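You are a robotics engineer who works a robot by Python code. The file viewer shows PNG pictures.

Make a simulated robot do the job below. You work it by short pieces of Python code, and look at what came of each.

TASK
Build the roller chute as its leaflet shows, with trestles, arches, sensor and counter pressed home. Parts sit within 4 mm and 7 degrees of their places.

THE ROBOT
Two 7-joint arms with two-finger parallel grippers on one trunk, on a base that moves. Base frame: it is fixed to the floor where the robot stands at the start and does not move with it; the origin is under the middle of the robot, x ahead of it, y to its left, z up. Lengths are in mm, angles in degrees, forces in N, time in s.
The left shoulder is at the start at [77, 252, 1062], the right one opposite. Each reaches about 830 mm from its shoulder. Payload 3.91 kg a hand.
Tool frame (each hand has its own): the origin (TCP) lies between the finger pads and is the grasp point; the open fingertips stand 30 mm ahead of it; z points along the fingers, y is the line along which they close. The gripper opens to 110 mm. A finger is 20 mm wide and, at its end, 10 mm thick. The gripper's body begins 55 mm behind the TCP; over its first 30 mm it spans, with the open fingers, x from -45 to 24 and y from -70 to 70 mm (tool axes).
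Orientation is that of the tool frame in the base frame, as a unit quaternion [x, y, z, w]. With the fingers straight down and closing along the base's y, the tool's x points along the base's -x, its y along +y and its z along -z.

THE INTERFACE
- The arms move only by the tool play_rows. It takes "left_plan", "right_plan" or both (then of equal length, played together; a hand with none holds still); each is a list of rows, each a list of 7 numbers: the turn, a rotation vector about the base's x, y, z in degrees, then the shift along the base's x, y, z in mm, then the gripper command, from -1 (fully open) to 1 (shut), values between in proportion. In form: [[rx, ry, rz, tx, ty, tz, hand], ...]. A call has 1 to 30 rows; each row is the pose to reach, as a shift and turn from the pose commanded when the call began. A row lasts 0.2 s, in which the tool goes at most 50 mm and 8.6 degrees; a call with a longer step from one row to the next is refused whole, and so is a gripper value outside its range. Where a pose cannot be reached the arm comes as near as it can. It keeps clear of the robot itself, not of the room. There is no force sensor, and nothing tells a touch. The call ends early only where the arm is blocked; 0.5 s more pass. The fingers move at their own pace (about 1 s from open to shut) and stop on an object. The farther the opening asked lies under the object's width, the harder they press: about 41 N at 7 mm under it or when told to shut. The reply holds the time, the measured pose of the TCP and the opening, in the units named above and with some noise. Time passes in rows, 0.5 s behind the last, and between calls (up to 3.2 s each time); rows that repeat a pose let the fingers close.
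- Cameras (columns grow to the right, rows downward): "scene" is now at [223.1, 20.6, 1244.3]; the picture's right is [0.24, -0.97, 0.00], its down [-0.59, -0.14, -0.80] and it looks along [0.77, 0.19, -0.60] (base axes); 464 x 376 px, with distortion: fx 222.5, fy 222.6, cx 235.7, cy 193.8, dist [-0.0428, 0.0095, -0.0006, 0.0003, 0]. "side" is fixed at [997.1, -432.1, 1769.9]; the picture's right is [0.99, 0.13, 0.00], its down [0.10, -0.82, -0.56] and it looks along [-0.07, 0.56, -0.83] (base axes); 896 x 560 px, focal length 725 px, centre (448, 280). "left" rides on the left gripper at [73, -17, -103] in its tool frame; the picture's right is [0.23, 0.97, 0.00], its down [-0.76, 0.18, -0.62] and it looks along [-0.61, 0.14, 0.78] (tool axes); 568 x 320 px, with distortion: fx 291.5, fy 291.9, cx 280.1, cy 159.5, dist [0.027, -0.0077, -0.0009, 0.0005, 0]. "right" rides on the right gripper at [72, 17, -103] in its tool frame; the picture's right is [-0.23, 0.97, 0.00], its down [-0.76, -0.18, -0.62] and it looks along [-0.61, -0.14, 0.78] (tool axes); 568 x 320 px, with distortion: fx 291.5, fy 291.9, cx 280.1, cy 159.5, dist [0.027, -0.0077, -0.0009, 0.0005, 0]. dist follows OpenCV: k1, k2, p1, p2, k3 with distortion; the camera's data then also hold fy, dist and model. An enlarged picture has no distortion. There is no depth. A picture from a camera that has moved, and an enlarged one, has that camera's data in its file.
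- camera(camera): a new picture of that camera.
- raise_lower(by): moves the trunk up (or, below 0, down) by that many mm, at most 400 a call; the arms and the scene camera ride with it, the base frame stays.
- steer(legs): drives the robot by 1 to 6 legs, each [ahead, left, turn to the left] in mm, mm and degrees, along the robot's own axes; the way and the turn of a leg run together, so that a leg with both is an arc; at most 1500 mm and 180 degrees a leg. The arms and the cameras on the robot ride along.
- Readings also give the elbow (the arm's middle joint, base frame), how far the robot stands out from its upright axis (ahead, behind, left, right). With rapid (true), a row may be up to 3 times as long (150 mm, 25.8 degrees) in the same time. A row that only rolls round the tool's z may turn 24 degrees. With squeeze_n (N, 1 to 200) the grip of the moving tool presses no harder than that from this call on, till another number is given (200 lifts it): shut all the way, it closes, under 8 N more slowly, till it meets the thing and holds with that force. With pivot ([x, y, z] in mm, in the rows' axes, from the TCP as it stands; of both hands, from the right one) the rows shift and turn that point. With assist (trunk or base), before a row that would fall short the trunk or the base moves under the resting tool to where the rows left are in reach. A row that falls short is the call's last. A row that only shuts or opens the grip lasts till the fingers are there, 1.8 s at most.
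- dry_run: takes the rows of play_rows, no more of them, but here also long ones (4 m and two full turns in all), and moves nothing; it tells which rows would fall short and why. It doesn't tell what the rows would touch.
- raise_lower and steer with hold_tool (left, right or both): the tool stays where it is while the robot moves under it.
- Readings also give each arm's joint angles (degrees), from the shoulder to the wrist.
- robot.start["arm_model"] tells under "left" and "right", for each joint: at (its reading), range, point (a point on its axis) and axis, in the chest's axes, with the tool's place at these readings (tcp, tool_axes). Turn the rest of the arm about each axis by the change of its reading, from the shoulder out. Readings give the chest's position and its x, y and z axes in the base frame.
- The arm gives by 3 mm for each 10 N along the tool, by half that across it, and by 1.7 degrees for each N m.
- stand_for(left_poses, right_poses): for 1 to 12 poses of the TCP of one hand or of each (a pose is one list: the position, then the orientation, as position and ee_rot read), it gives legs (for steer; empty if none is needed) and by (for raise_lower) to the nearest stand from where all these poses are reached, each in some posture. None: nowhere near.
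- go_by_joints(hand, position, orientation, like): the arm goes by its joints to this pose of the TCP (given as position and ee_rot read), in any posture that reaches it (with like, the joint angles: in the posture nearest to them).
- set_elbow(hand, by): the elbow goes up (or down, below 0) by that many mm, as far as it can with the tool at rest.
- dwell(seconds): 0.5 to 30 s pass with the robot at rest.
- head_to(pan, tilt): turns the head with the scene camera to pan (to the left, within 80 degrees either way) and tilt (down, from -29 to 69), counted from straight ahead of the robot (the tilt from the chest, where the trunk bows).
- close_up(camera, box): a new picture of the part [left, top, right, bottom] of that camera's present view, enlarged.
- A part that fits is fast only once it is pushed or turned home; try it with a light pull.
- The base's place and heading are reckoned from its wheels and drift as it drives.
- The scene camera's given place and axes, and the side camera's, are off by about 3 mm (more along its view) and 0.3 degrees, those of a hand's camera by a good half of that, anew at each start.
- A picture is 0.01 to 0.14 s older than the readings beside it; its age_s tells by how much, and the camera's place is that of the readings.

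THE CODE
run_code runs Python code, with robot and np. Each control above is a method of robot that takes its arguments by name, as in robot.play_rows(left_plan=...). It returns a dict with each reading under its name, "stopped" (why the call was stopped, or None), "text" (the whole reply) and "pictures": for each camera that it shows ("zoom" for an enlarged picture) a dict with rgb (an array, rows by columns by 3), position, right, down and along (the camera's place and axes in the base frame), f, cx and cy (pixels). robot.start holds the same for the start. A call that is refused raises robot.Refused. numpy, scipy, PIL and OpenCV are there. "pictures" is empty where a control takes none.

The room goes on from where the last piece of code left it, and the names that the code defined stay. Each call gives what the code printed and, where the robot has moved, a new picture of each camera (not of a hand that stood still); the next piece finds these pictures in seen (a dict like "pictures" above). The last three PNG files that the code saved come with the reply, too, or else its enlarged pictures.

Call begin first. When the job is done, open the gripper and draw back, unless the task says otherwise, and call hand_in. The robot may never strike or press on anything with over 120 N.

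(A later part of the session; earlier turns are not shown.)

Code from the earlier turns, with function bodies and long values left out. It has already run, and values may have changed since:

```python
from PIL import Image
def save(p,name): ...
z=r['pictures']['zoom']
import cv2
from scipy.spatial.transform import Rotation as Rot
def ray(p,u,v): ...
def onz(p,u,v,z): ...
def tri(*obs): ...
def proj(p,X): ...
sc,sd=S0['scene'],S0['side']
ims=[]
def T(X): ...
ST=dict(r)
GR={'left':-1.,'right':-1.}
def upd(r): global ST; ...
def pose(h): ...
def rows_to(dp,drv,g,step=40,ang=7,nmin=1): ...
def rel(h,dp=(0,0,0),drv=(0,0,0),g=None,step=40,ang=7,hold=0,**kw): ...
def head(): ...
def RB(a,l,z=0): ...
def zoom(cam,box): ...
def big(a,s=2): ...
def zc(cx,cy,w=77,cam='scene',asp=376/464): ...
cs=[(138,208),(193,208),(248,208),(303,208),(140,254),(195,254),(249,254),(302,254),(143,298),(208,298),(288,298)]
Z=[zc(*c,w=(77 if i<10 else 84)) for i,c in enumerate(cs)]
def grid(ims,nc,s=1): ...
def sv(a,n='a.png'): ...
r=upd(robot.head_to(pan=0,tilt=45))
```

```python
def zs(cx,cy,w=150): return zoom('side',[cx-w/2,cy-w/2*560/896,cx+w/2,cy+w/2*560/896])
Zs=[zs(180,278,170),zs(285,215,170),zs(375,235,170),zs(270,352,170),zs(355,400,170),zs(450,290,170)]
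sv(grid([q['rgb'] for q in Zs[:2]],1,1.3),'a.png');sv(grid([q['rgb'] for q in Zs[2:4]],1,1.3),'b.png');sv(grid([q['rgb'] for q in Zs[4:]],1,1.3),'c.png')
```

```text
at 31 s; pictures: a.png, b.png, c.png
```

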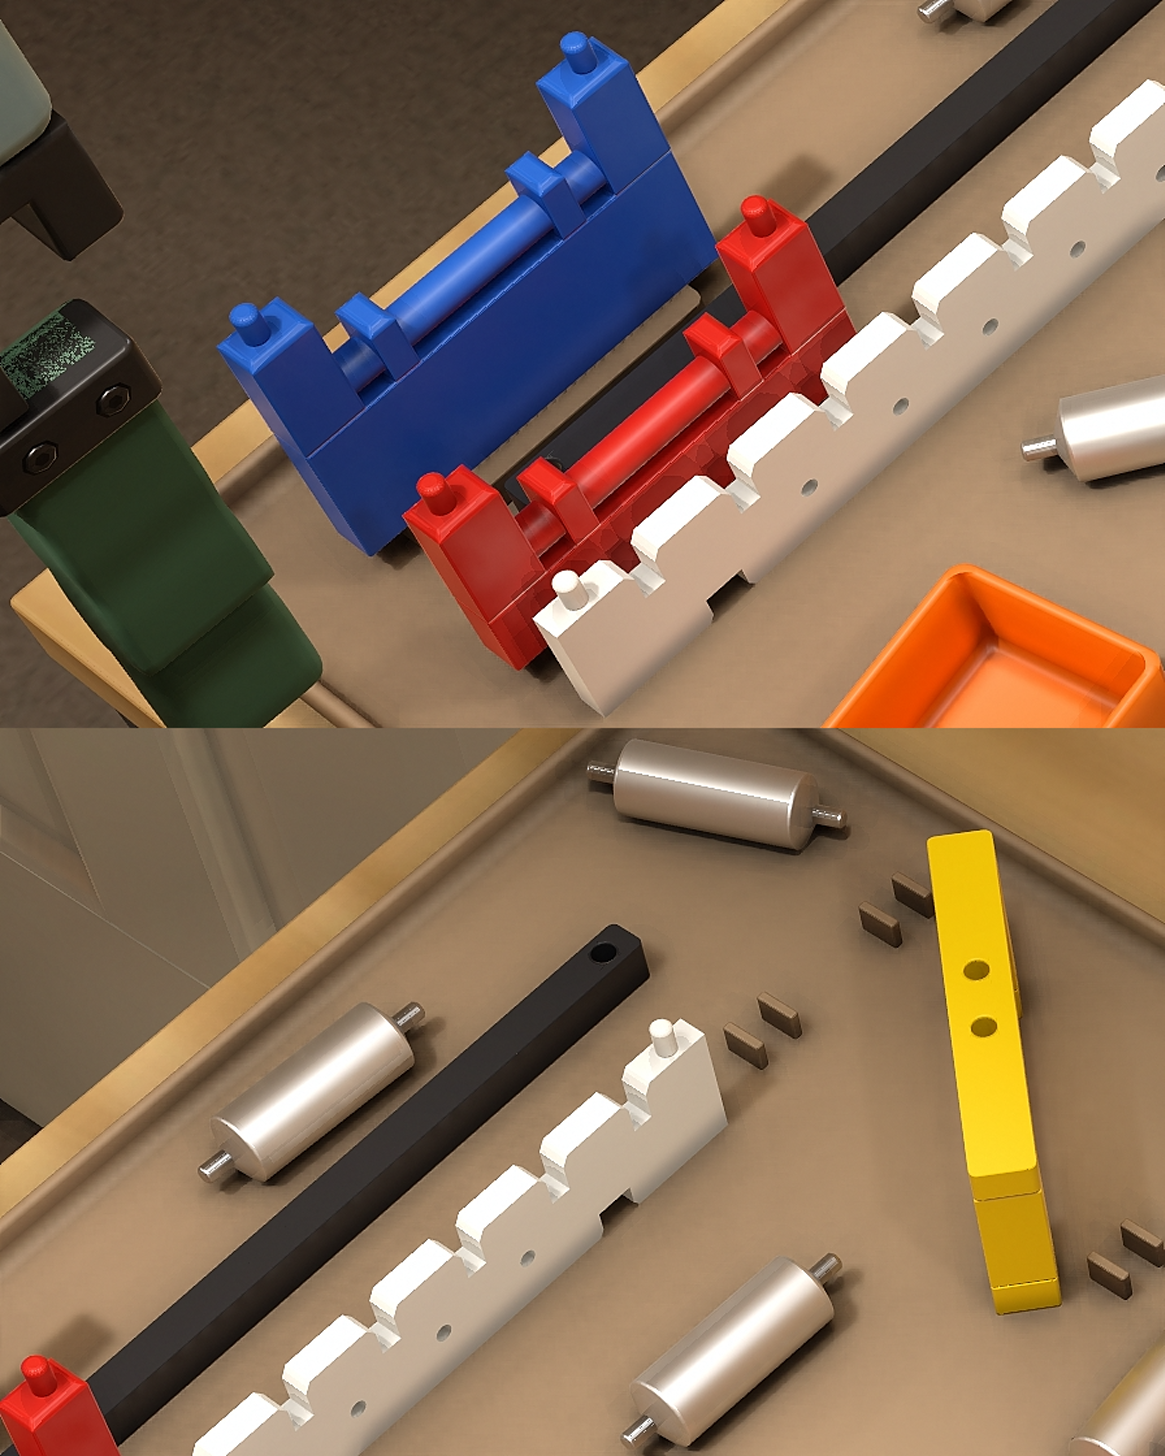

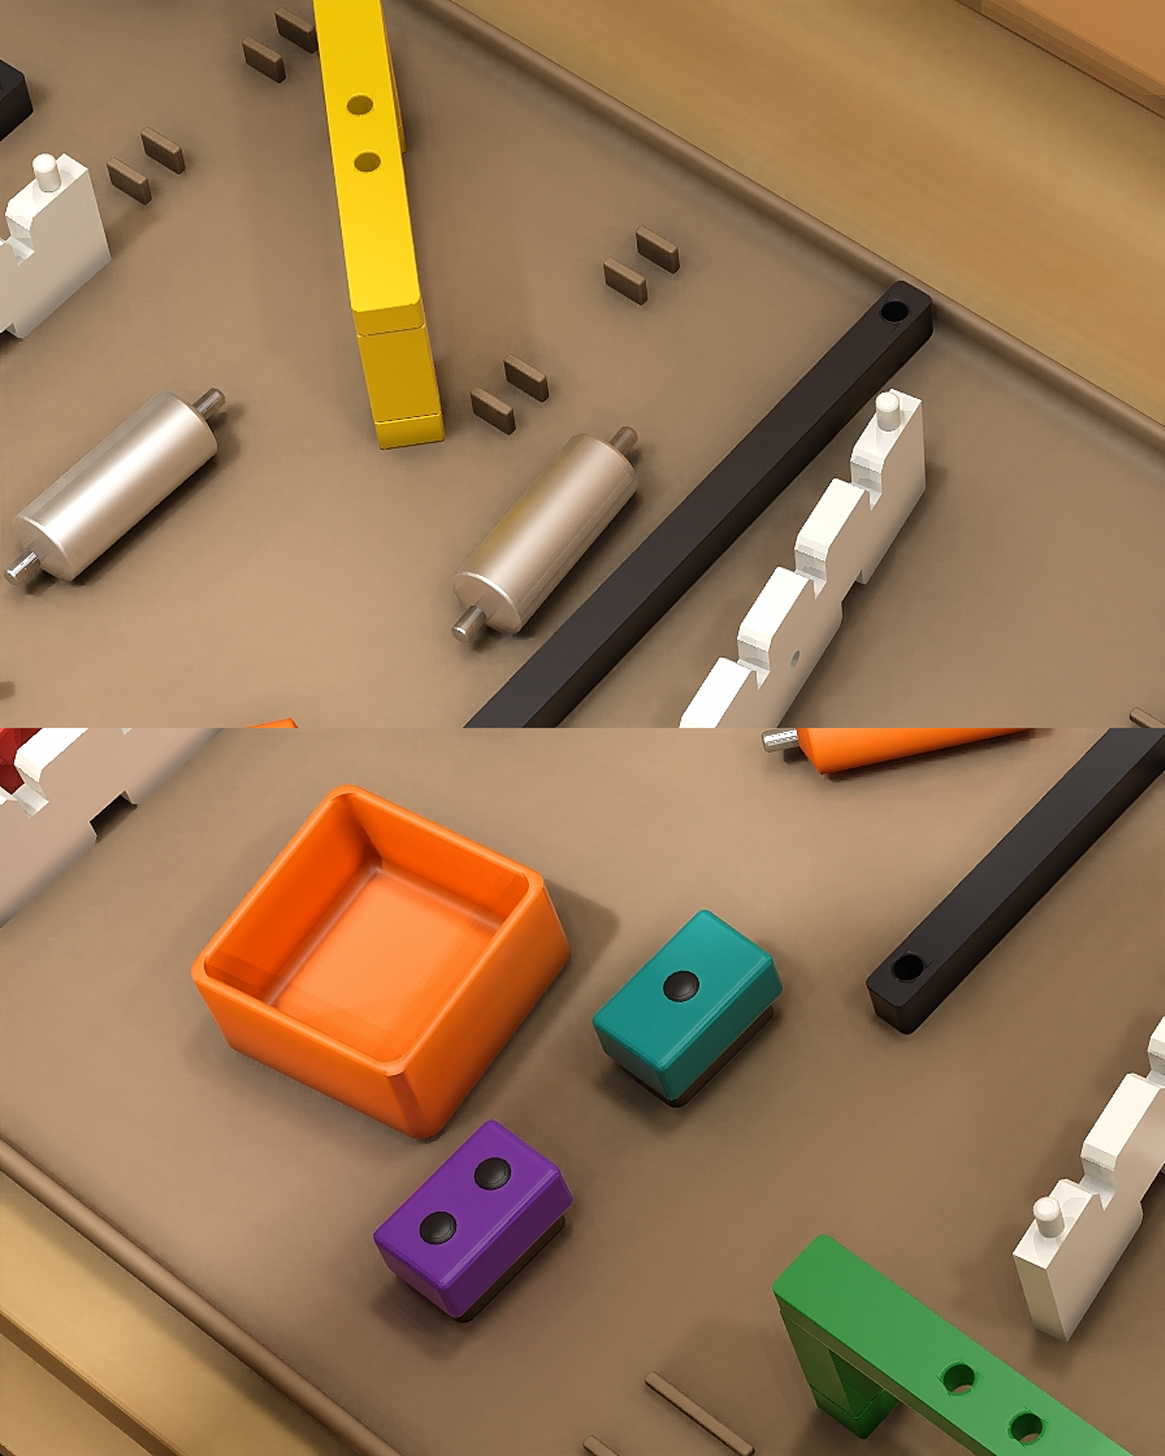

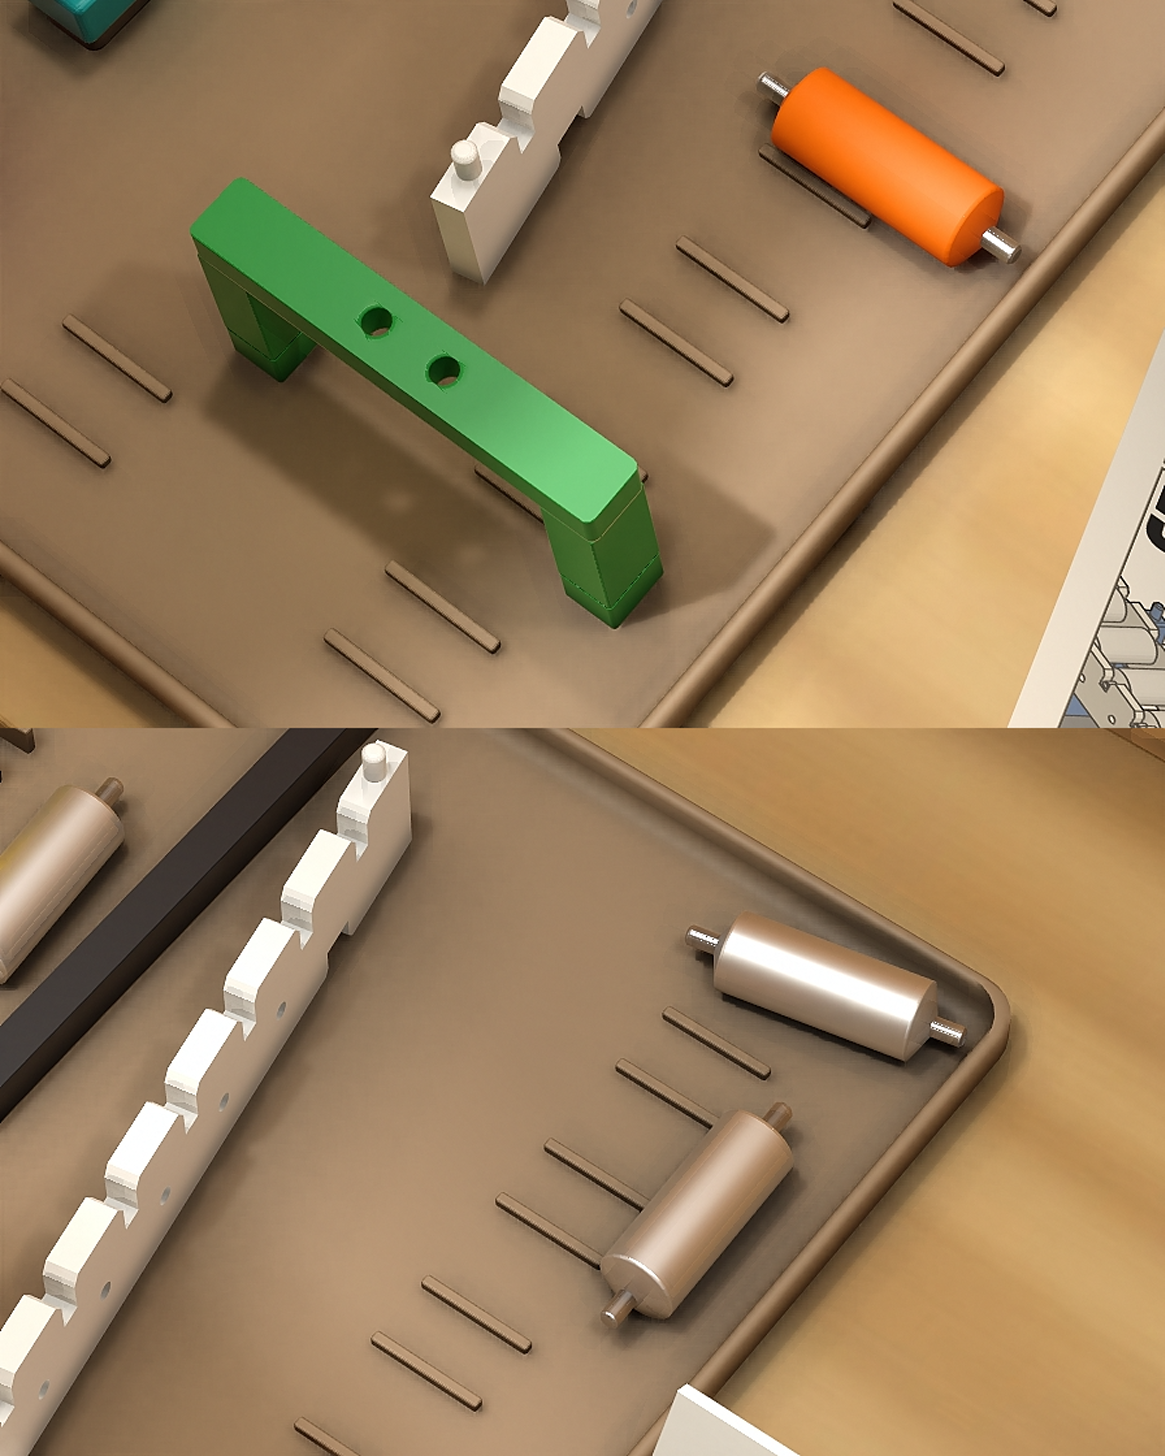

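```python
def inrobot(X):
    h=head();d=np.array(X)[:2]-np.array(ST['robot x, y, heading'][:2]);return np.array([d@[np.cos(h),np.sin(h)],d@[-np.sin(h),np.cos(h)],X[2]])
for uv in [(127,437),(117,471),(42,462),(88,525)]: print(onz(sd,*uv,15))
print(inrobot(ST['left_position']),inrobot(ST['right_position']))
def dry(h,dp,drv=(0,0,0)):
    rows=rows_to(np.array(dp,float),np.array(drv,float),GR[h],40,7)
    return robot.dry_run(**{h+'_plan':rows})['text']
print(dry('left',RB(-340,130,-50),(0,0,50)))
print(dry('right',RB(-340,-300,-100),(0,0,-50)))
```

```text
[ 95.9 167.5  15. ]
[104.4  78.9  15. ]
[-90.3  77.5  15. ]
[ 86.  -56.2  15. ]
[ 354.8  508.8 1204.8] [ 352.1 -319.6 1323.1]
every row is in reach
right hand would fall short: row 4, 5, 6, 7, 8, 9, 10, 11, 12 (row 4: joint 1, 6 at its end (1 is at the shoulder); short by 41.0 mm and 4.0 degrees; another posture of the arm reaches the last pose; with assist the robot looks for a place from which the rows are in reach)
at 31 s; pictures: scene, side
```

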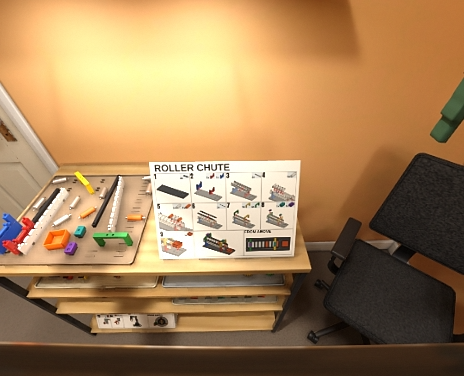

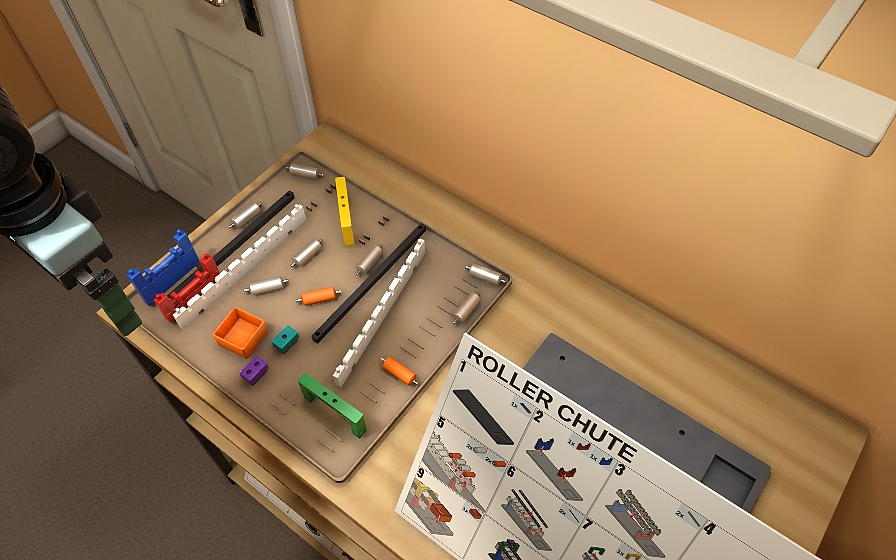

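```python
from scipy.optimize import least_squares
AM=robot.start['arm_model']
def fk(h,q):
    m=AM[h];R=np.eye(3);t=np.zeros(3);pts=[]
    for i in range(7):
        p=np.array(m['point'][i]);a=np.array(m['axis'][i]);a=a/np.linalg.norm(a)
        pts.append(R@p+t)
        Ri=Rot.from_rotvec(a*np.radians(q[i]-m['at'][i])).as_matrix()
        t=R@(p-Ri@p)+t;R=R@Ri
    return R@np.array(m['tcp'])+t,R@np.array(m['tool_axes']).T,np.array(pts)
def chest(): return np.array(ST['chest position']),np.array(ST['chest axes']).T
def fkw(h,q,ch=None):
    c,C=ch or chest();p,R,pts=fk(h,q);return C@p+c,C@R,pts@C.T+c
for h in('left','right'):
    p,R,pts=fkw(h,ST[h+'_joint angles']);P,Q=pose(h)
    print(p-P,np.degrees((Rot.from_matrix(R)*Q.inv()).as_rotvec()),pts[3]-ST[h+'_elbow'])
    print(np.array([inrobot(x) for x in pts]))
for q in ([0,0,0,0,0,0,0],[90,0,0,90,0,0,0],[0,90,0,90,0,0,0]):
  for h in('left','right'):
    p,R,pts=fk(h,q);print(h,q,p,pts[3],pts[5],R.T.round(1).tolist())
```

```text
[-0.2 -0.2  0.7] [0.  0.1 0. ] [2.  1.2 0.9]
[[  13.   183.4 1255.2]
 [  12.9  253.4 1255.2]
 [  15.6  346.9 1290.1]
 [  51.5  562.9 1375.1]
 [ 153.4  563.8 1389.1]
 [ 354.8  508.6 1395.5]
 [ 354.7  508.6 1340.5]]
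[ 0.6 -0.7  1.1] [0.1 0.1 0. ] [ 0.1 -2.9  1.6]
[[  13.5 -180.6 1255.2]
 [  13.6 -250.6 1255.2]
 [  54.2 -337.  1284.6]
 [ 169.2 -523.4 1369.5]
 [ 239.5 -472.5 1424.7]
 [ 351.4 -320.6 1514.2]
 [ 351.6 -320.6 1459.2]]
left [0, 0, 0, 0, 0, 0, 0] [  19.9  252.1 -830.1] [  50.   252.  -332.8] [  20.   252.1 -640.1] [[-1.0, 0.0, -0.0], [0.0, 1.0, 0.0], [0.0, 0.0, -1.0]]
right [0, 0, 0, 0, 0, 0, 0] [  19.8 -252.  -830.1] [  49.9 -252.  -332.8] [  19.9 -252.1 -640. ] [[-1.0, -0.0, 0.0], [-0.0, 1.0, -0.0], [-0.0, -0.0, -1.0]]
left [90, 0, 0, 90, 0, 0, 0] [382.9 251.9 527.2] [352.8 252.   30. ] [382.8 252.  337.2] [[1.0, 0.0, 0.0], [-0.0, 1.0, 0.0], [-0.0, -0.0, 1.0]]
right [90, 0, 0, 90, 0, 0, 0] [ 383.  -251.9  527.1] [ 352.8 -252.    29.9] [ 382.9 -252.1  337.1] [[1.0, -0.0, -0.0], [0.0, 1.0, -0.0], [0.0, 0.0, 1.0]]
left [0, 90, 0, 90, 0, 0, 0] [547.2 614.9  -0. ] [ 50.  584.8   0. ] [357.2 614.8   0.1] [[-0.0, 1.0, 0.0], [0.0, -0.0, 1.0], [1.0, 0.0, -0.0]]
right [0, 90, 0, 90, 0, 0, 0] [ 547.1 -615.    -0.1] [  49.9 -584.8    0. ] [ 357.1 -614.9    0.1] [[-0.0, -1.0, 0.0], [-0.0, -0.0, -1.0], [1.0, -0.0, -0.0]]
at 31 s; pictures: none, as the robot has not moved
```

```python
def Rtool(xdir,tilt=None):
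    # fingers down, tool x along xdir (angle deg in given frame)
    a=np.radians(xdir);x=np.array([np.cos(a),np.sin(a),0]);zz=np.array([0,0,-1.]);return np.stack([x,np.cross(zz,x),zz],1)
def ik(h,P,R,ch,q0,elbz=None,w=0.02):
    lo,hi=np.array(AM[h]['range']).T
    def f(q):
        p,Rr,pts=fkw(h,q,ch)
        e=list(p-P)+list(200*Rot.from_matrix(Rr@R.T).as_rotvec())+list(w*(q-q0))
        if elbz is not None: e.append(0.05*(pts[3][2]-elbz))
        return e
    s=least_squares(f,np.clip(q0,lo+1,hi-1),bounds=(lo+.5,hi-.5))
    return s.x,np.linalg.norm(s.fun[:6])
def chestT(ub,vb,zc):
    k=(1257-zc)/185;pit=np.radians(8.8+23.5*k);fw=-6+70*k
    C=np.array([[0,np.cos(pit),-np.sin(pit)],[-1,0,0],[0,np.sin(pit),np.cos(pit)]]).T
    return np.array([ub,vb+fw,zc]),C
LEAF=np.array([[u,45+148*t,807+256*t] for u in np.linspace(572,996,43) for t in np.linspace(0,1,16)])
def segd(a,b,Pp):
    d=b-a;t=np.clip((Pp-a)@d/(d@d),0,1);return np.linalg.norm(Pp-a-t[:,None]*d,axis=1).min()
def clear(pts): return min(segd(pts[1],pts[3],LEAF),segd(pts[3],pts[4],LEAF),segd(pts[4],pts[5],LEAF))
for zc_ in (1257,1200,1130):
  ch=chestT(520,-190,zc_)
  for P in ([629,339,850],[825,339,845],[905,339,832]):
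    for ez in (1150,1400):
        q,e=ik('right',np.array(P),Rtool(-90),ch,np.array([60,60,0,70,100,-70,0.]),ez)
        pts=fkw('right',q,ch)[2]
        print(zc_,P,q.round(),round(e,1),'elbow',pts[3].round(),'clear',round(clear(pts)))
print(T(onz(sd,57,140,0)))
```

```text
1257 [629, 339, 850] [ 80.  16. -97.  64.  78. -72.  51.] 0.0 elbow [ 834.  133. 1143.] clear 48
1257 [629, 339, 850] [ 102.    2. -146.   64.  127.  -44.   44.] 0.5 elbow [ 768.  158. 1249.] clear 106
1257 [825, 339, 845] [ 75.  38. -89.  69.  77. -71.  32.] 0.0 elbow [ 955.   81. 1143.] clear 31
1257 [825, 339, 845] [ 103.   26. -146.   69.  122.  -43.   27.] 0.4 elbow [ 902.  132. 1251.] clear 95
1257 [905, 339, 832] [ 74.  43. -88.  62.  80. -68.  20.] 0.0 elbow [ 976.   64. 1142.] clear 20
1257 [905, 339, 832] [ 100.   32. -146.   62.  126.  -43.   14.] 0.5 elbow [ 934.  115. 1233.] clear 80
1200 [629, 339, 850] [  98.   20. -105.   77.   87.  -71.   59.] 0.0 elbow [ 861.  163. 1143.] clear 60
1200 [629, 339, 850] [ 120.    5. -146.   78.  127.  -43.   49.] 0.4 elbow [ 783.  174. 1251.] clear 112
1200 [825, 339, 845] [  95.   45. -102.   82.   85.  -70.   39.] 0.0 elbow [ 985.   97. 1141.] clear 36
1200 [825, 339, 845] [ 120.   31. -146.   82.  116.  -45.   34.] 0.3 elbow [ 930.  135. 1242.] clear 94
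1200 [905, 339, 832] [  94.   50. -102.   76.   87.  -68.   27.] 0.0 elbow [1009.   74. 1140.] clear 24
1200 [905, 339, 832] [ 118.   39. -146.   77.  117.  -46.   22.] 0.3 elbow [ 968.  114. 1224.] clear 76
1130 [629, 339, 850] [ 121.   23. -112.   90.   96.  -70.   64.] 0.0 elbow [ 877.  187. 1142.] clear 70
1130 [629, 339, 850] [ 141.    7. -146.   90.  130.  -44.   52.] 0.4 elbow [ 794.  179. 1247.] clear 113
1130 [825, 339, 845] [ 122.   49. -116.   94.   94.  -70.   44.] 0.0 elbow [1004.  110. 1140.] clear 42
1130 [825, 339, 845] [ 141.   37. -146.   94.  113.  -51.   39.] 0.3 elbow [ 957.  130. 1220.] clear 86
1130 [905, 339, 832] [ 123.   55. -120.   89.   95.  -67.   32.] 0.0 elbow [1030.   82. 1138.] clear 28
1130 [905, 339, 832] [ 139.   46. -146.   89.  111.  -53.   28.] 0.3 elbow [ 999.  103. 1198.] clear 64
[-1330.6   470.3     0. ]
at 31 s; pictures: none, as the robot has not moved
```

```python
ch0=(np.array(robot.start['chest position']),np.array(robot.start['chest axes']).T)
def overlay(p,polys,s=2,col=(0,255,0),pts=None,base=None):
    a=big(p['rgb'],s).copy() if base is None else base
    for P in polys:
        uv=(proj(p,P)+.5)*s-.5
        if np.abs(uv).max()>1e5: continue
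        cv2.polylines(a,[np.round(uv*16).astype(np.int32)],False,col,1,cv2.LINE_AA,4)
    if pts is not None:
        for x in (proj(p,pts)+.5)*s-.5: cv2.drawMarker(a,(int(round(x[0])),int(round(x[1]))),(255,0,255),cv2.MARKER_CROSS,9,1)
    return a
out=[]
for h,im in(('left',ims[2]),('right',ims[1])):
    P,R,pts=fkw(h,robot.start[h+'_joint angles'],ch0)
    d=pts[5]-pts[4];d/=np.linalg.norm(d)
    polys=[np.vstack([pts[1:],P])]
    for rad in(50,70):
      for sg in(1,-1):
        L=[]
        for t in np.linspace(-330,0,8):
            c=pts[5]+d*t;n=np.cross(d,c-im['position']);n/=np.linalg.norm(n);L.append(c+sg*rad*n)
        polys.append(np.array(L))
    out.append(overlay(im,polys,2,pts=[pts[5]-d*k for k in(0,100,200,300)]))
sv(np.hstack(out))
```

```text
at 31 s; pictures: a.png
```

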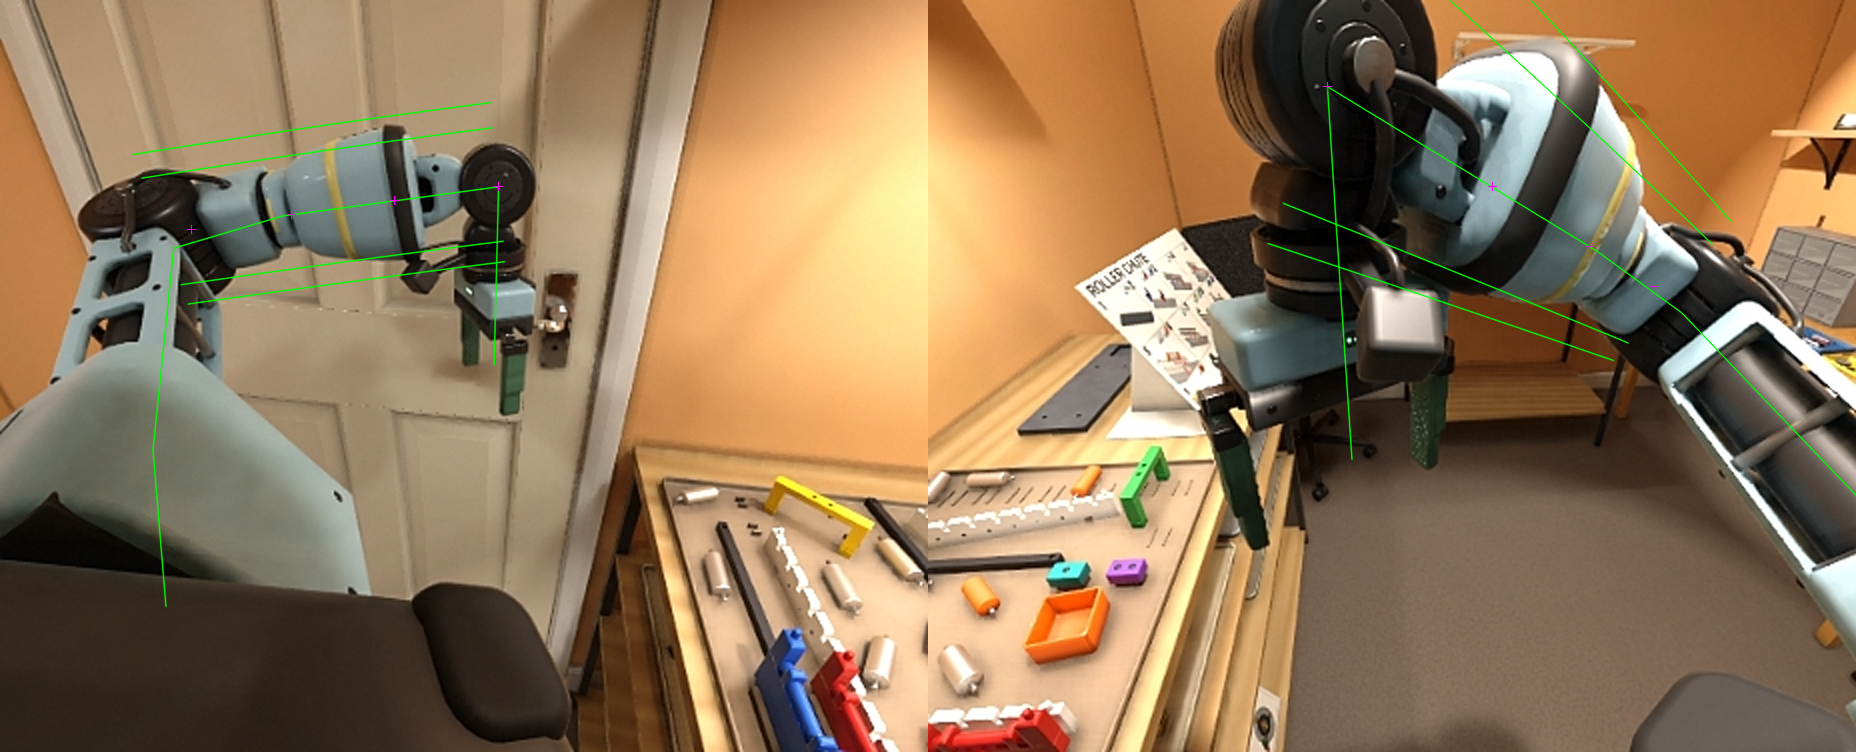

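```python
def chestT(ub,vb,zc,hd=0):
    k=(1257-zc)/185;pit=np.radians(8.8+23.5*k);fw=-6+70*k
    C=np.array([[0,np.cos(pit),-np.sin(pit)],[-1,0,0],[0,np.sin(pit),np.cos(pit)]]).T
    Z=Rot.from_euler('z',hd,degrees=True).as_matrix()
    return np.array([ub,vb,zc])+Z@np.array([0,fw,0]),Z@C
def swivel_best(h,P,ch):
    # geometric only: shoulder, wrist, elbow circle
    c,C=ch;sg=1 if h=='left' else -1
    S=c+C@np.array([20,252*sg,0]);W=np.array(P)+[0,0,190];d=np.linalg.norm(W-S)
    L1,L2=334.1,308.7
    if d>L1+L2-8: return None
    a=(L1**2-L2**2+d*d)/(2*d);rr=np.sqrt(L1**2-a*a);e=(W-S)/d
    up=np.array([0,0,1.])-e*e[2];up/=np.linalg.norm(up);out=np.cross(up,e)*sg
    res=[]
    for sw in(15,30,45,60):
        E=S+a*e+rr*(np.cos(np.radians(sw))*up+np.sin(np.radians(sw))*out)
        res.append(round(min(segd(S,E,LEAF),segd(E,W,LEAF))))
    return round(d),res
for h,ubs in(('right',(300,400,500,600,700)),('left',(750,850,950))):
  for zc_ in(1250,1150):
    for ub in ubs:
        print(h,zc_,ub,[swivel_best(h,P,chestT(ub,-170,zc_)) for P in([629,339,860],[825,339,846],[905,339,848])])
```

```text
right 1250 300 [(536, [112, 105, 95, 80]), (601, [81, 72, 62, 50]), None]
right 1250 400 [(531, [115, 111, 103, 90]), (563, [96, 88, 76, 60]), (592, [86, 77, 67, 54])]
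right 1250 500 [(545, [114, 112, 107, 96]), (541, [105, 98, 87, 71]), (556, [100, 91, 79, 64])]
right 1250 600 [(575, [107, 106, 103, 94]), (536, [109, 104, 96, 81]), (538, [107, 101, 90, 74])]
right 1250 700 [(621, [84, 84, 81, 75]), (551, [107, 105, 99, 88]), (537, [110, 106, 98, 84])]
right 1150 300 [(472, [111, 103, 90, 71]), (542, [85, 73, 58, 40]), (586, [71, 61, 48, 33])]
right 1150 400 [(466, [115, 111, 101, 84]), (499, [97, 86, 71, 50]), (532, [89, 77, 62, 43])]
right 1150 500 [(481, [115, 114, 108, 95]), (474, [105, 97, 83, 63]), (492, [100, 90, 74, 54])]
right 1150 600 [(516, [111, 112, 109, 99]), (469, [110, 105, 95, 77]), (471, [107, 100, 87, 67])]
right 1150 700 [(566, [98, 100, 98, 89]), (485, [110, 108, 103, 89]), (470, [111, 107, 98, 82])]
left 1250 750 [(546, [114, 112, 107, 100]), (628, [69, 69, 66, 61]), None]
left 1250 850 [(531, [116, 112, 104, 92]), (582, [98, 98, 94, 85]), (617, [80, 80, 77, 71])]
left 1250 950 [(535, [112, 106, 96, 81]), (551, [107, 105, 99, 88]), (574, [102, 101, 97, 88])]
left 1150 750 [(483, [115, 114, 110, 106]), (571, [90, 92, 89, 80]), (620, [61, 61, 57, 49])]
left 1150 850 [(466, [115, 111, 102, 92]), (520, [104, 106, 102, 92]), (560, [95, 97, 95, 85])]
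left 1150 950 [(470, [111, 104, 91, 74]), (485, [110, 109, 103, 89]), (512, [107, 108, 104, 93])]
at 31 s; pictures: none, as the robot has not moved
```

```python
p27=dict(sc);p27.update({k:Z[0][k] for k in('position','right','down','along')})
cor=np.array([(105.5,167.5),(334,166),(331,321),(114,326)])
obj=np.array([(0,0,0),(420,0,0),(420,297,0),(0,297,0)],float)
K=np.array([[sc['f'],0,sc['cx']],[0,sc['fy'],sc['cy']],[0,0,1]])
ok,rv,tv=cv2.solvePnP(obj,cor,K,np.array(sc['dist']),flags=cv2.SOLVEPNP_IPPE)
rv,tv=cv2.solvePnPRefineLM(obj,cor,K,np.array(sc['dist']),rv,tv)
Rc=np.stack([p27['right'],p27['down'],p27['along']],1)
LR=Rc@cv2.Rodrigues(rv)[0];Lt=Rc@tv.ravel()+p27['position']
print(proj(p27,obj@LR.T+Lt)-cor);print([T(x) for x in obj@LR.T+Lt]);print(LR.round(3).tolist())
TS=2.0
def rectify(p,LR,Lt,s=TS):
    xx,yy=np.meshgrid(np.arange(int(420*s))/s,np.arange(int(297*s))/s)
    X=xx.reshape(-1,1)*LR[:,0]+yy.reshape(-1,1)*LR[:,1]+Lt
    uv=proj(p,X).astype(np.float32).reshape(xx.shape+(2,))
    H,W=p['rgb'].shape[:2]
    m=np.minimum(np.minimum(uv[...,0],W-1-uv[...,0]),np.minimum(uv[...,1],H-1-uv[...,1]))
    m[((X-p['position'])@p['along']).reshape(xx.shape)<10]=-1
    return cv2.remap(p['rgb'],uv[...,0],uv[...,1],cv2.INTER_LINEAR),m
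acc=0;ws=0
for q in Z:
    a,m=rectify(q,LR,Lt);w=np.clip(m,0,None)**2;acc=acc+a*w[...,None];ws=ws+w
TEX=(acc/(ws[...,None]+1e-9)).astype(np.uint8);TM=ws>0
sv(TEX)
```

```text
[[ 0.1  0.9]
 [ 0.3  0.3]
 [ 0.6 -0.6]
 [-1.  -0.6]]
[array([ 590.5,  176.3, 1070.6]), array([1010.3,  163.6, 1068.9]), array([1004.7,   13.6,  812.6]), array([584.9,  26.3, 814.3])]
[[0.851, -0.269, 0.452], [-0.526, -0.428, 0.735], [-0.004, -0.863, -0.505]]
at 31 s; pictures: a.png
```

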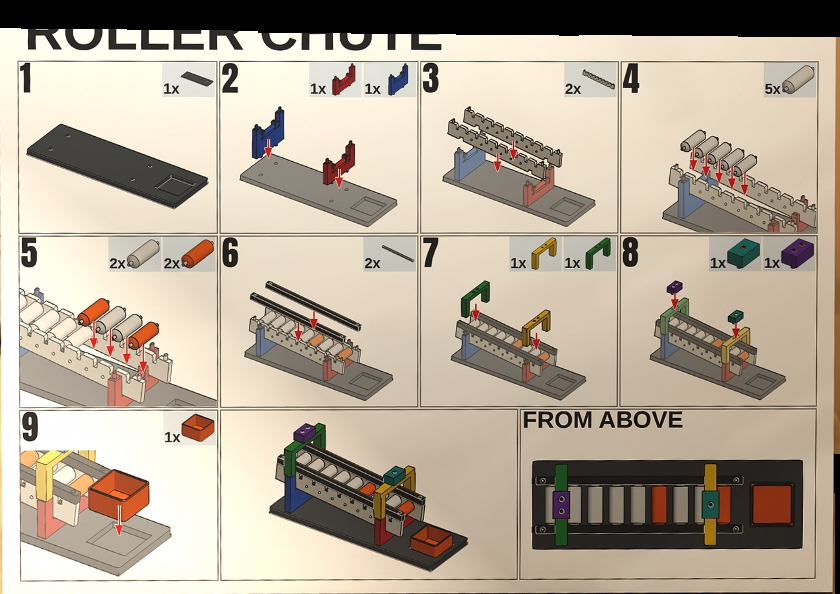

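```python
def prep(a,s1=1.0,s2=6):
    g=np.log(cv2.cvtColor(a,cv2.COLOR_RGB2GRAY).astype(np.float32)+30)
    return cv2.GaussianBlur(g,(0,0),s1)-cv2.GaussianBlur(g,(0,0),s2)
TG=cv2.cvtColor(TEX,cv2.COLOR_RGB2GRAY)
mask=cv2.erode(TM.astype(np.uint8),np.ones((45,45),np.uint8));mask[:,:25]=0;mask[:,-25:]=0;mask[-22:]=0
FE=cv2.goodFeaturesToTrack(cv2.GaussianBlur(TG,(0,0),2),160,0.01,26,mask=mask,blockSize=11).reshape(-1,2).round().astype(int)
sift=cv2.SIFT_create(3000);kT,dT=sift.detectAndCompute(cv2.GaussianBlur(TG,(0,0),.8),TM.astype(np.uint8))
def match(p,LR,Lt,coarse=True,thr=.8):
    a,m=rectify(p,LR,Lt);Hm=np.eye(3)
    if coarse:
        k,d=sift.detectAndCompute(cv2.cvtColor(a,cv2.COLOR_RGB2GRAY),(m>3).astype(np.uint8))
        mm=[x for x,y in cv2.BFMatcher().knnMatch(d,dT,k=2) if x.distance<.75*y.distance]
        if len(mm)<10: return np.zeros(0,int),np.zeros((0,2))
        Hm,inl=cv2.findHomography(np.array([kT[x.trainIdx].pt for x in mm]),np.array([k[x.queryIdx].pt for x in mm]),cv2.RANSAC,3)
    def topix(t):
        t=cv2.perspectiveTransform(np.array(t,float).reshape(-1,1,2),Hm).reshape(-1,2)/TS
        return proj(p,t[:,:1]*LR[:,0]+t[:,1:]*LR[:,1]+Lt)
    Hh,Ww=p['rgb'].shape[:2]
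    xx,yy=np.meshgrid(np.arange(TEX.shape[1]),np.arange(TEX.shape[0]))
    uv=topix(np.stack([xx.ravel(),yy.ravel()],1)).astype(np.float32).reshape(xx.shape+(2,))
    a=cv2.remap(p['rgb'],uv[...,0],uv[...,1],cv2.INTER_CUBIC)
    m=np.minimum(np.minimum(uv[...,0],Ww-1-uv[...,0]),np.minimum(uv[...,1],Hh-1-uv[...,1]))
    A=prep(a,1.3,7);B=prep(TEX,1.8,7);ids=[];ts=[];w=16;s=5
    for i,(x,y) in enumerate(FE):
        if y-w-s<0 or x-w-s<0 or y+w+s>=A.shape[0] or x+w+s>=A.shape[1] or m[y-w:y+w,x-w:x+w].min()<1: continue
        c=cv2.matchTemplate(A[y-w-s:y+w+s+1,x-w-s:x+w+s+1],B[y-w:y+w+1,x-w:x+w+1],cv2.TM_CCOEFF_NORMED)
        j,k=np.unravel_index(c.argmax(),c.shape)
        if c[j,k]<thr or j in(0,2*s) or k in(0,2*s): continue
        g=np.array([c[j,k+1]-c[j,k-1],c[j+1,k]-c[j-1,k]])/2
        hxy=(c[j+1,k+1]+c[j-1,k-1]-c[j+1,k-1]-c[j-1,k+1])/4
        Hs=np.array([[c[j,k+1]+c[j,k-1]-2*c[j,k],hxy],[hxy,c[j+1,k]+c[j-1,k]-2*c[j,k]]])
        dd=-np.linalg.solve(Hs,g)
        if np.abs(dd).max()>1: continue
        ids.append(i);ts.append([x+k-s+dd[0],y+j-s+dd[1]])
    return np.array(ids,int),(topix(ts) if ids else np.zeros((0,2)))
def leafpts(ids,LR,Lt): t=FE[ids]/TS;return t[:,:1]*LR[:,0]+t[:,1:]*LR[:,1]+Lt
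CAL=[]
def addcal(name,p,LR_=None,Lt_=None):
    ids,uv=match(p,LR if LR_ is None else LR_,Lt if Lt_ is None else Lt_)
    e=uv-proj(p,leafpts(ids,LR,Lt)) if len(ids) else np.zeros((1,2))
    print(name,len(ids),e.mean(0),e.std(0));CAL.append((name,p,ids,uv,dict(ST)))
print(len(FE))
addcal('scene',zoom('scene',[145,150,305,270]))
addcal('side',zoom('side',[390,320,790,560]))
print(inrobot(Lt+LR@[210,148,0]))
```

```text
160
scene 160 [-1.1 -2.4] [0.3 0.2]
side 86 [ -4.2 -49.4] [ 3.6 10.5]
[523.9  27.5 942. ]
at 31 s; pictures: 045_zoom.png, 046_zoom.png
```

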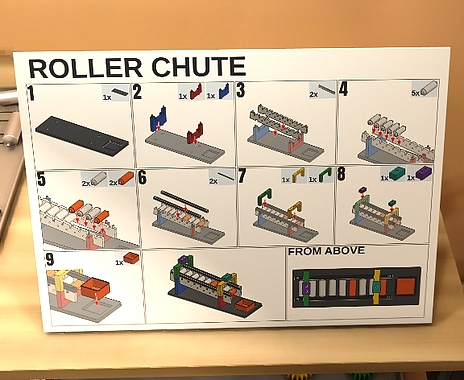

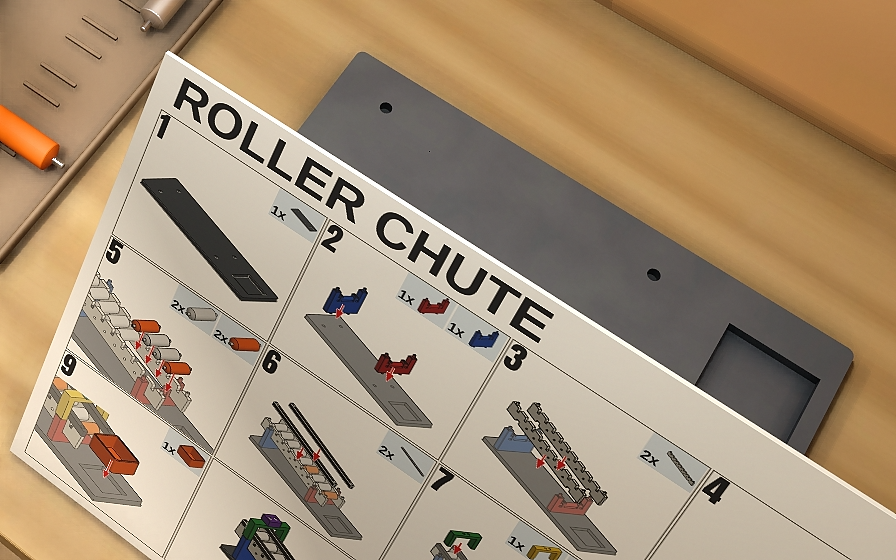

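```python
def nopic(): sv(np.zeros((8,8,3),np.uint8),'n.png')
def rob(a,l,z): return np.array(list(ST['robot x, y, heading'][:2])+[0])+RB(a,l,z)
def hd(): return ST['robot x, y, heading'][2]
def quat(R): return [float(x) for x in Rot.from_matrix(R).as_quat()]
def show(h): print(h,np.array(ST[h+'_position']),'open',ST[h+'_opening'],'q',ST[h+'_joint angles'],'elbow',ST[h+'_elbow'])
P=rob(380,-250,1200);R=Rtool(hd()+180)
q,e=ik('right',P,R,chest(),np.array([100,50,-100,100,110,-80,30.]))
print(q,e)
r=upd(robot.go_by_joints(hand='right',position=P.tolist(),orientation=quat(R),like=q.tolist()))
print(r['text'])
```

```text
[123.1  54.7 -95.1 116.  109.2 -97.1  62. ] 0.006211775052198198
time_s: 37.3
left_position: [616.8, -101.6, 1205.3]
left_ee_rot: [-0.475, 0.88, 0.0, 0.0]
left_opening: 109.6
left_joint angles: [4.1, 110.6, 11.4, 102.2, 111.4, -91.7, 15.4]
left_elbow: [406.7, -323.1, 1374.8]
right_position: [1264.9, -497.6, 1200.2]
right_ee_rot: [-0.476, 0.879, 0.001, -0.001]
right_opening: 109.9
right_joint angles: [121.4, 54.9, -93.0, 115.9, 108.7, -98.1, 62.0]
right_elbow: [1386.4, -779.1, 1337.8]
trunk travel left (down, up): [-508.0, 6.0]
robot x, y, heading: [847.3, -677.5, 56.7]
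stands out: [425.0, 280.0, 633.0, 573.0]
chest position: [842.3, -682.4, 1258.5]
chest axes: [[0.5418, 0.827, -0.1502], [-0.8365, 0.548, -0.0001], [0.0823, 0.1257, 0.9887]]
head pan, tilt: [-0.1, 45.0]
at 37 s; pictures: scene, right, side
```

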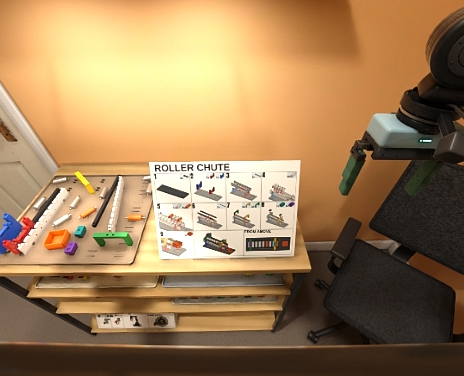

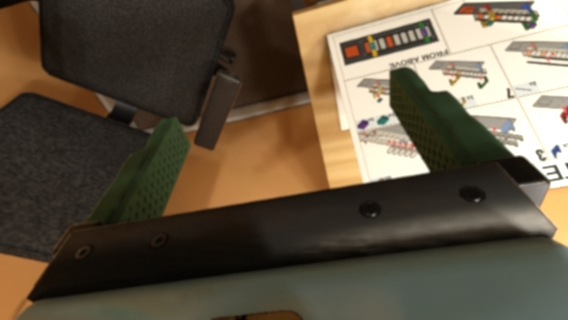

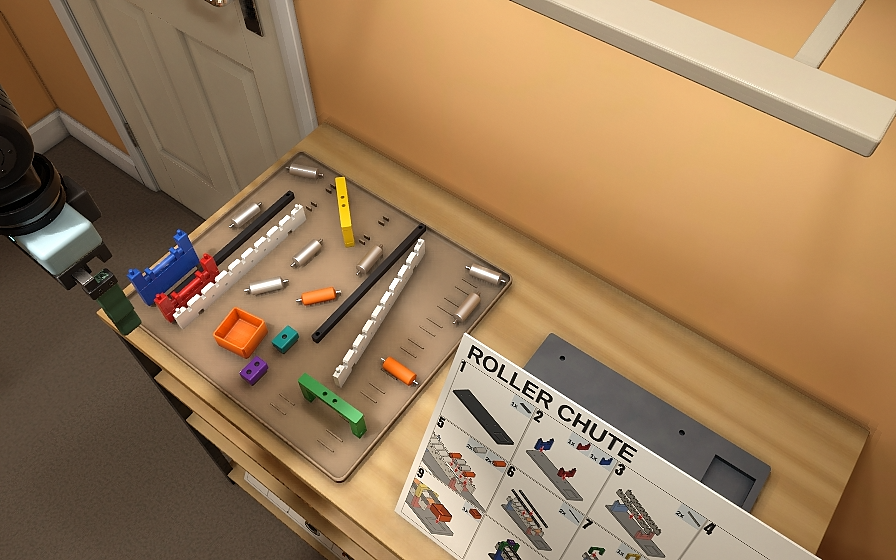

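```python
def planB(h,P,R,step=40,ang=7,g=None):
    p0,Q=pose(h);drv=np.degrees((Rot.from_matrix(R)*Q.inv()).as_rotvec())
    return rows_to(np.array(P)-p0,drv,GR[h] if g is None else g,step,ang)
def gotoB(h,P,R,step=40,ang=7,check=True,**kw):
    for _ in range(4):
        rows=planB(h,P,R,step,ang);last=len(rows)<=30;rows=rows[:30]
        if check:
            t=robot.dry_run(**{h+'_plan':rows})['text']
            if 'every row is in reach' not in t: raise RuntimeError('dry: '+t)
        r=upd(robot.play_rows(**{h+'_plan':rows},**kw))
        if r['stopped']: raise RuntimeError('stopped: '+str(r['stopped'])+r['text'])
        if last: return r
def handpts(P,R,op=110):
    y=op/2+12
    L=[(x,s*y,zz) for x in(-10,10) for s in(1,-1) for zz in(30,-10,-50)]+[(x,s*70,zz) for x in(-45,24) for s in(1,0,-1) for zz in(-55,-85,-115)]+[(x,yy,zz) for x in(55,100) for yy in(-40,40) for zz in(-85,-130)]
    return np.array(L)@R.T+P
def calpose(h,yaw,pitch,tx,ty,D,roll=0):
    R=Rot.from_euler('z',hd()+yaw,degrees=True).as_matrix()@Rot.from_euler('y',-pitch,degrees=True).as_matrix()@Rtool(180)@Rot.from_euler('z',roll,degrees=True).as_matrix()
    s=1 if h=='right' else -1
    X=Lt+LR@[tx,ty,0]
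    return X-R@(np.array([72,17*s,-103])+D*np.array([-.42,-.095*s,.935])),R
LEAFB=np.array([Lt+LR@[x,y,0] for x in np.linspace(0,420,43) for y in np.linspace(0,297,16)])
def evalpose(h,P,R,LF):
    q,e=ik(h,P,R,chest(),np.array(ST[h+'_joint angles']))
    pts=fkw(h,q)[2]
    dh=min(np.linalg.norm(LF-x,axis=1).min() for x in handpts(P,R))
    da=min(segd(pts[1],pts[3],LF),segd(pts[3],pts[5],LF))
    return q.round(),round(e,1),round(dh),round(da),inrobot(P).round(),inrobot(pts[5]).round()
CP=[(0,0,270,200,290,0),(0,15,270,150,290,0),(35,15,300,170,290,0),(35,35,300,170,290,0),(0,30,270,170,280,0),(-35,20,250,170,290,0),(-40,0,250,220,290,0),(0,15,270,170,300,70),(0,15,270,170,300,-70)]
for c in CP: print(c,evalpose('right',*calpose('right',*c),LEAFB))
nopic()
```

```text
(0, 0, 270, 200, 290, 0) (array([105.,  15., -99.,  91.,  96., -83.,  75.]), np.float64(0.0), 102, 239, array([ 449.,  -22., 1065.]), array([ 450.,  -23., 1255.]))
(0, 15, 270, 150, 290, 0) (array([109.,  18., -98., 106.,  83., -82.,  88.]), np.float64(0.0), 124, 297, array([ 433.,  -22., 1090.]), array([ 384.,  -22., 1273.]))
(35, 15, 300, 170, 290, 0) (array([106.,  37., -98., 114.,  83., -73.,  44.]), np.float64(0.0), 89, 280, array([ 434., -107., 1072.]), array([ 394., -135., 1256.]))
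(35, 35, 300, 170, 290, 0) (array([  95.,   52., -100.,  134.,   50.,  -61.,   58.]), np.float64(0.0), 100, 317, array([ 397., -133., 1032.]), array([ 308., -195., 1188.]))
(0, 30, 270, 170, 280, 0) (array([ 100.,   18., -101.,  121.,   56.,  -88.,  106.]), np.float64(0.0), 128, 325, array([ 396.,  -23., 1038.]), array([ 301.,  -23., 1202.]))
(-35, 20, 250, 170, 290, 0) (array([ 108.,   -2., -102.,   88.,   83.,  -89.,  125.]), np.float64(0.0), 77, 276, array([ 434.,   56., 1064.]), array([ 381.,   93., 1242.]))
(-40, 0, 250, 220, 290, 0) (array([ 104.,    6., -101.,   82.,   97.,  -81.,  114.]), np.float64(0.0), 52, 220, array([ 457.,   27., 1048.]), array([ 457.,   27., 1238.]))
(0, 15, 270, 170, 300, 70) (array([107.,  10., -97.,  93.,  83., -83., 154.]), np.float64(0.0), 62, 278, array([ 461.,   22., 1092.]), array([ 412.,   22., 1276.]))
(0, 15, 270, 170, 300, -70) (array([ 110.,   27., -101.,  110.,   83.,  -79.,   14.]), np.float64(0.0), 80, 291, array([ 440.,  -79., 1087.]), array([ 391.,  -79., 1270.]))
at 37 s; pictures: n.png
```

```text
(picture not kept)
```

```python
def snapcal(h):
    robot.dwell(seconds=.5);upd(robot.camera(camera=h))
    for box in([20,0,330,174.6],[240,0,550,174.6]):
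        r=upd(robot.close_up(camera=h,box=box));addcal(h,r['pictures']['zoom'])
CP=[(0,0,270,200,320,0),(0,15,270,150,310,0),(35,15,300,170,320,0),(35,35,300,170,310,0),(0,30,270,170,300,0),(-35,20,250,170,320,0),(-40,0,250,220,340,0),(0,15,270,170,340,70),(0,15,270,170,330,-70)]
for c in CP:
    gotoB('right',*calpose('right',*c));snapcal('right')
gotoB('right',rob(380,-330,1220),Rtool(hd()+180))
sv(grid([c[1]['rgb'] for c in CAL[2:8]],2))
```

```text
right 50 [-6.7  7.1] [2.8 1.9]
right 66 [-16.4   8. ] [7.  2.3]
right 58 [-5.9  2.2] [2.5 2.7]
right 57 [-13.8   0.8] [5.9 2.6]
right 47 [-12.7  -2.1] [1.3 1.6]
right 70 [-14.2  -2.9] [1.1 1.5]
right 42 [-13.2  -3.9] [1.3 0.9]
right 72 [-13.7  -4.3] [1.2 0.7]
right 52 [-7.2 -0.9] [3.1 2.9]
right 48 [-18.   -2.3] [7.9 2.8]
right 57 [2.3 3.2] [2.2 2.4]
right 46 [-3.5  3.4] [5.8 3.3]
right 44 [1.3 8.5] [2.  2.9]
right 54 [-3.6 11.1] [6.5 3.9]
right 58 [6.  5.3] [1.3 2.9]
right 57 [3.8 5.7] [2.9 3.3]
right 53 [-10.6  -9.4] [1.1 0.7]
right 56 [-10.5  -9.7] [1.  0.6]
at 60 s; pictures: scene, right, side, a.png
```

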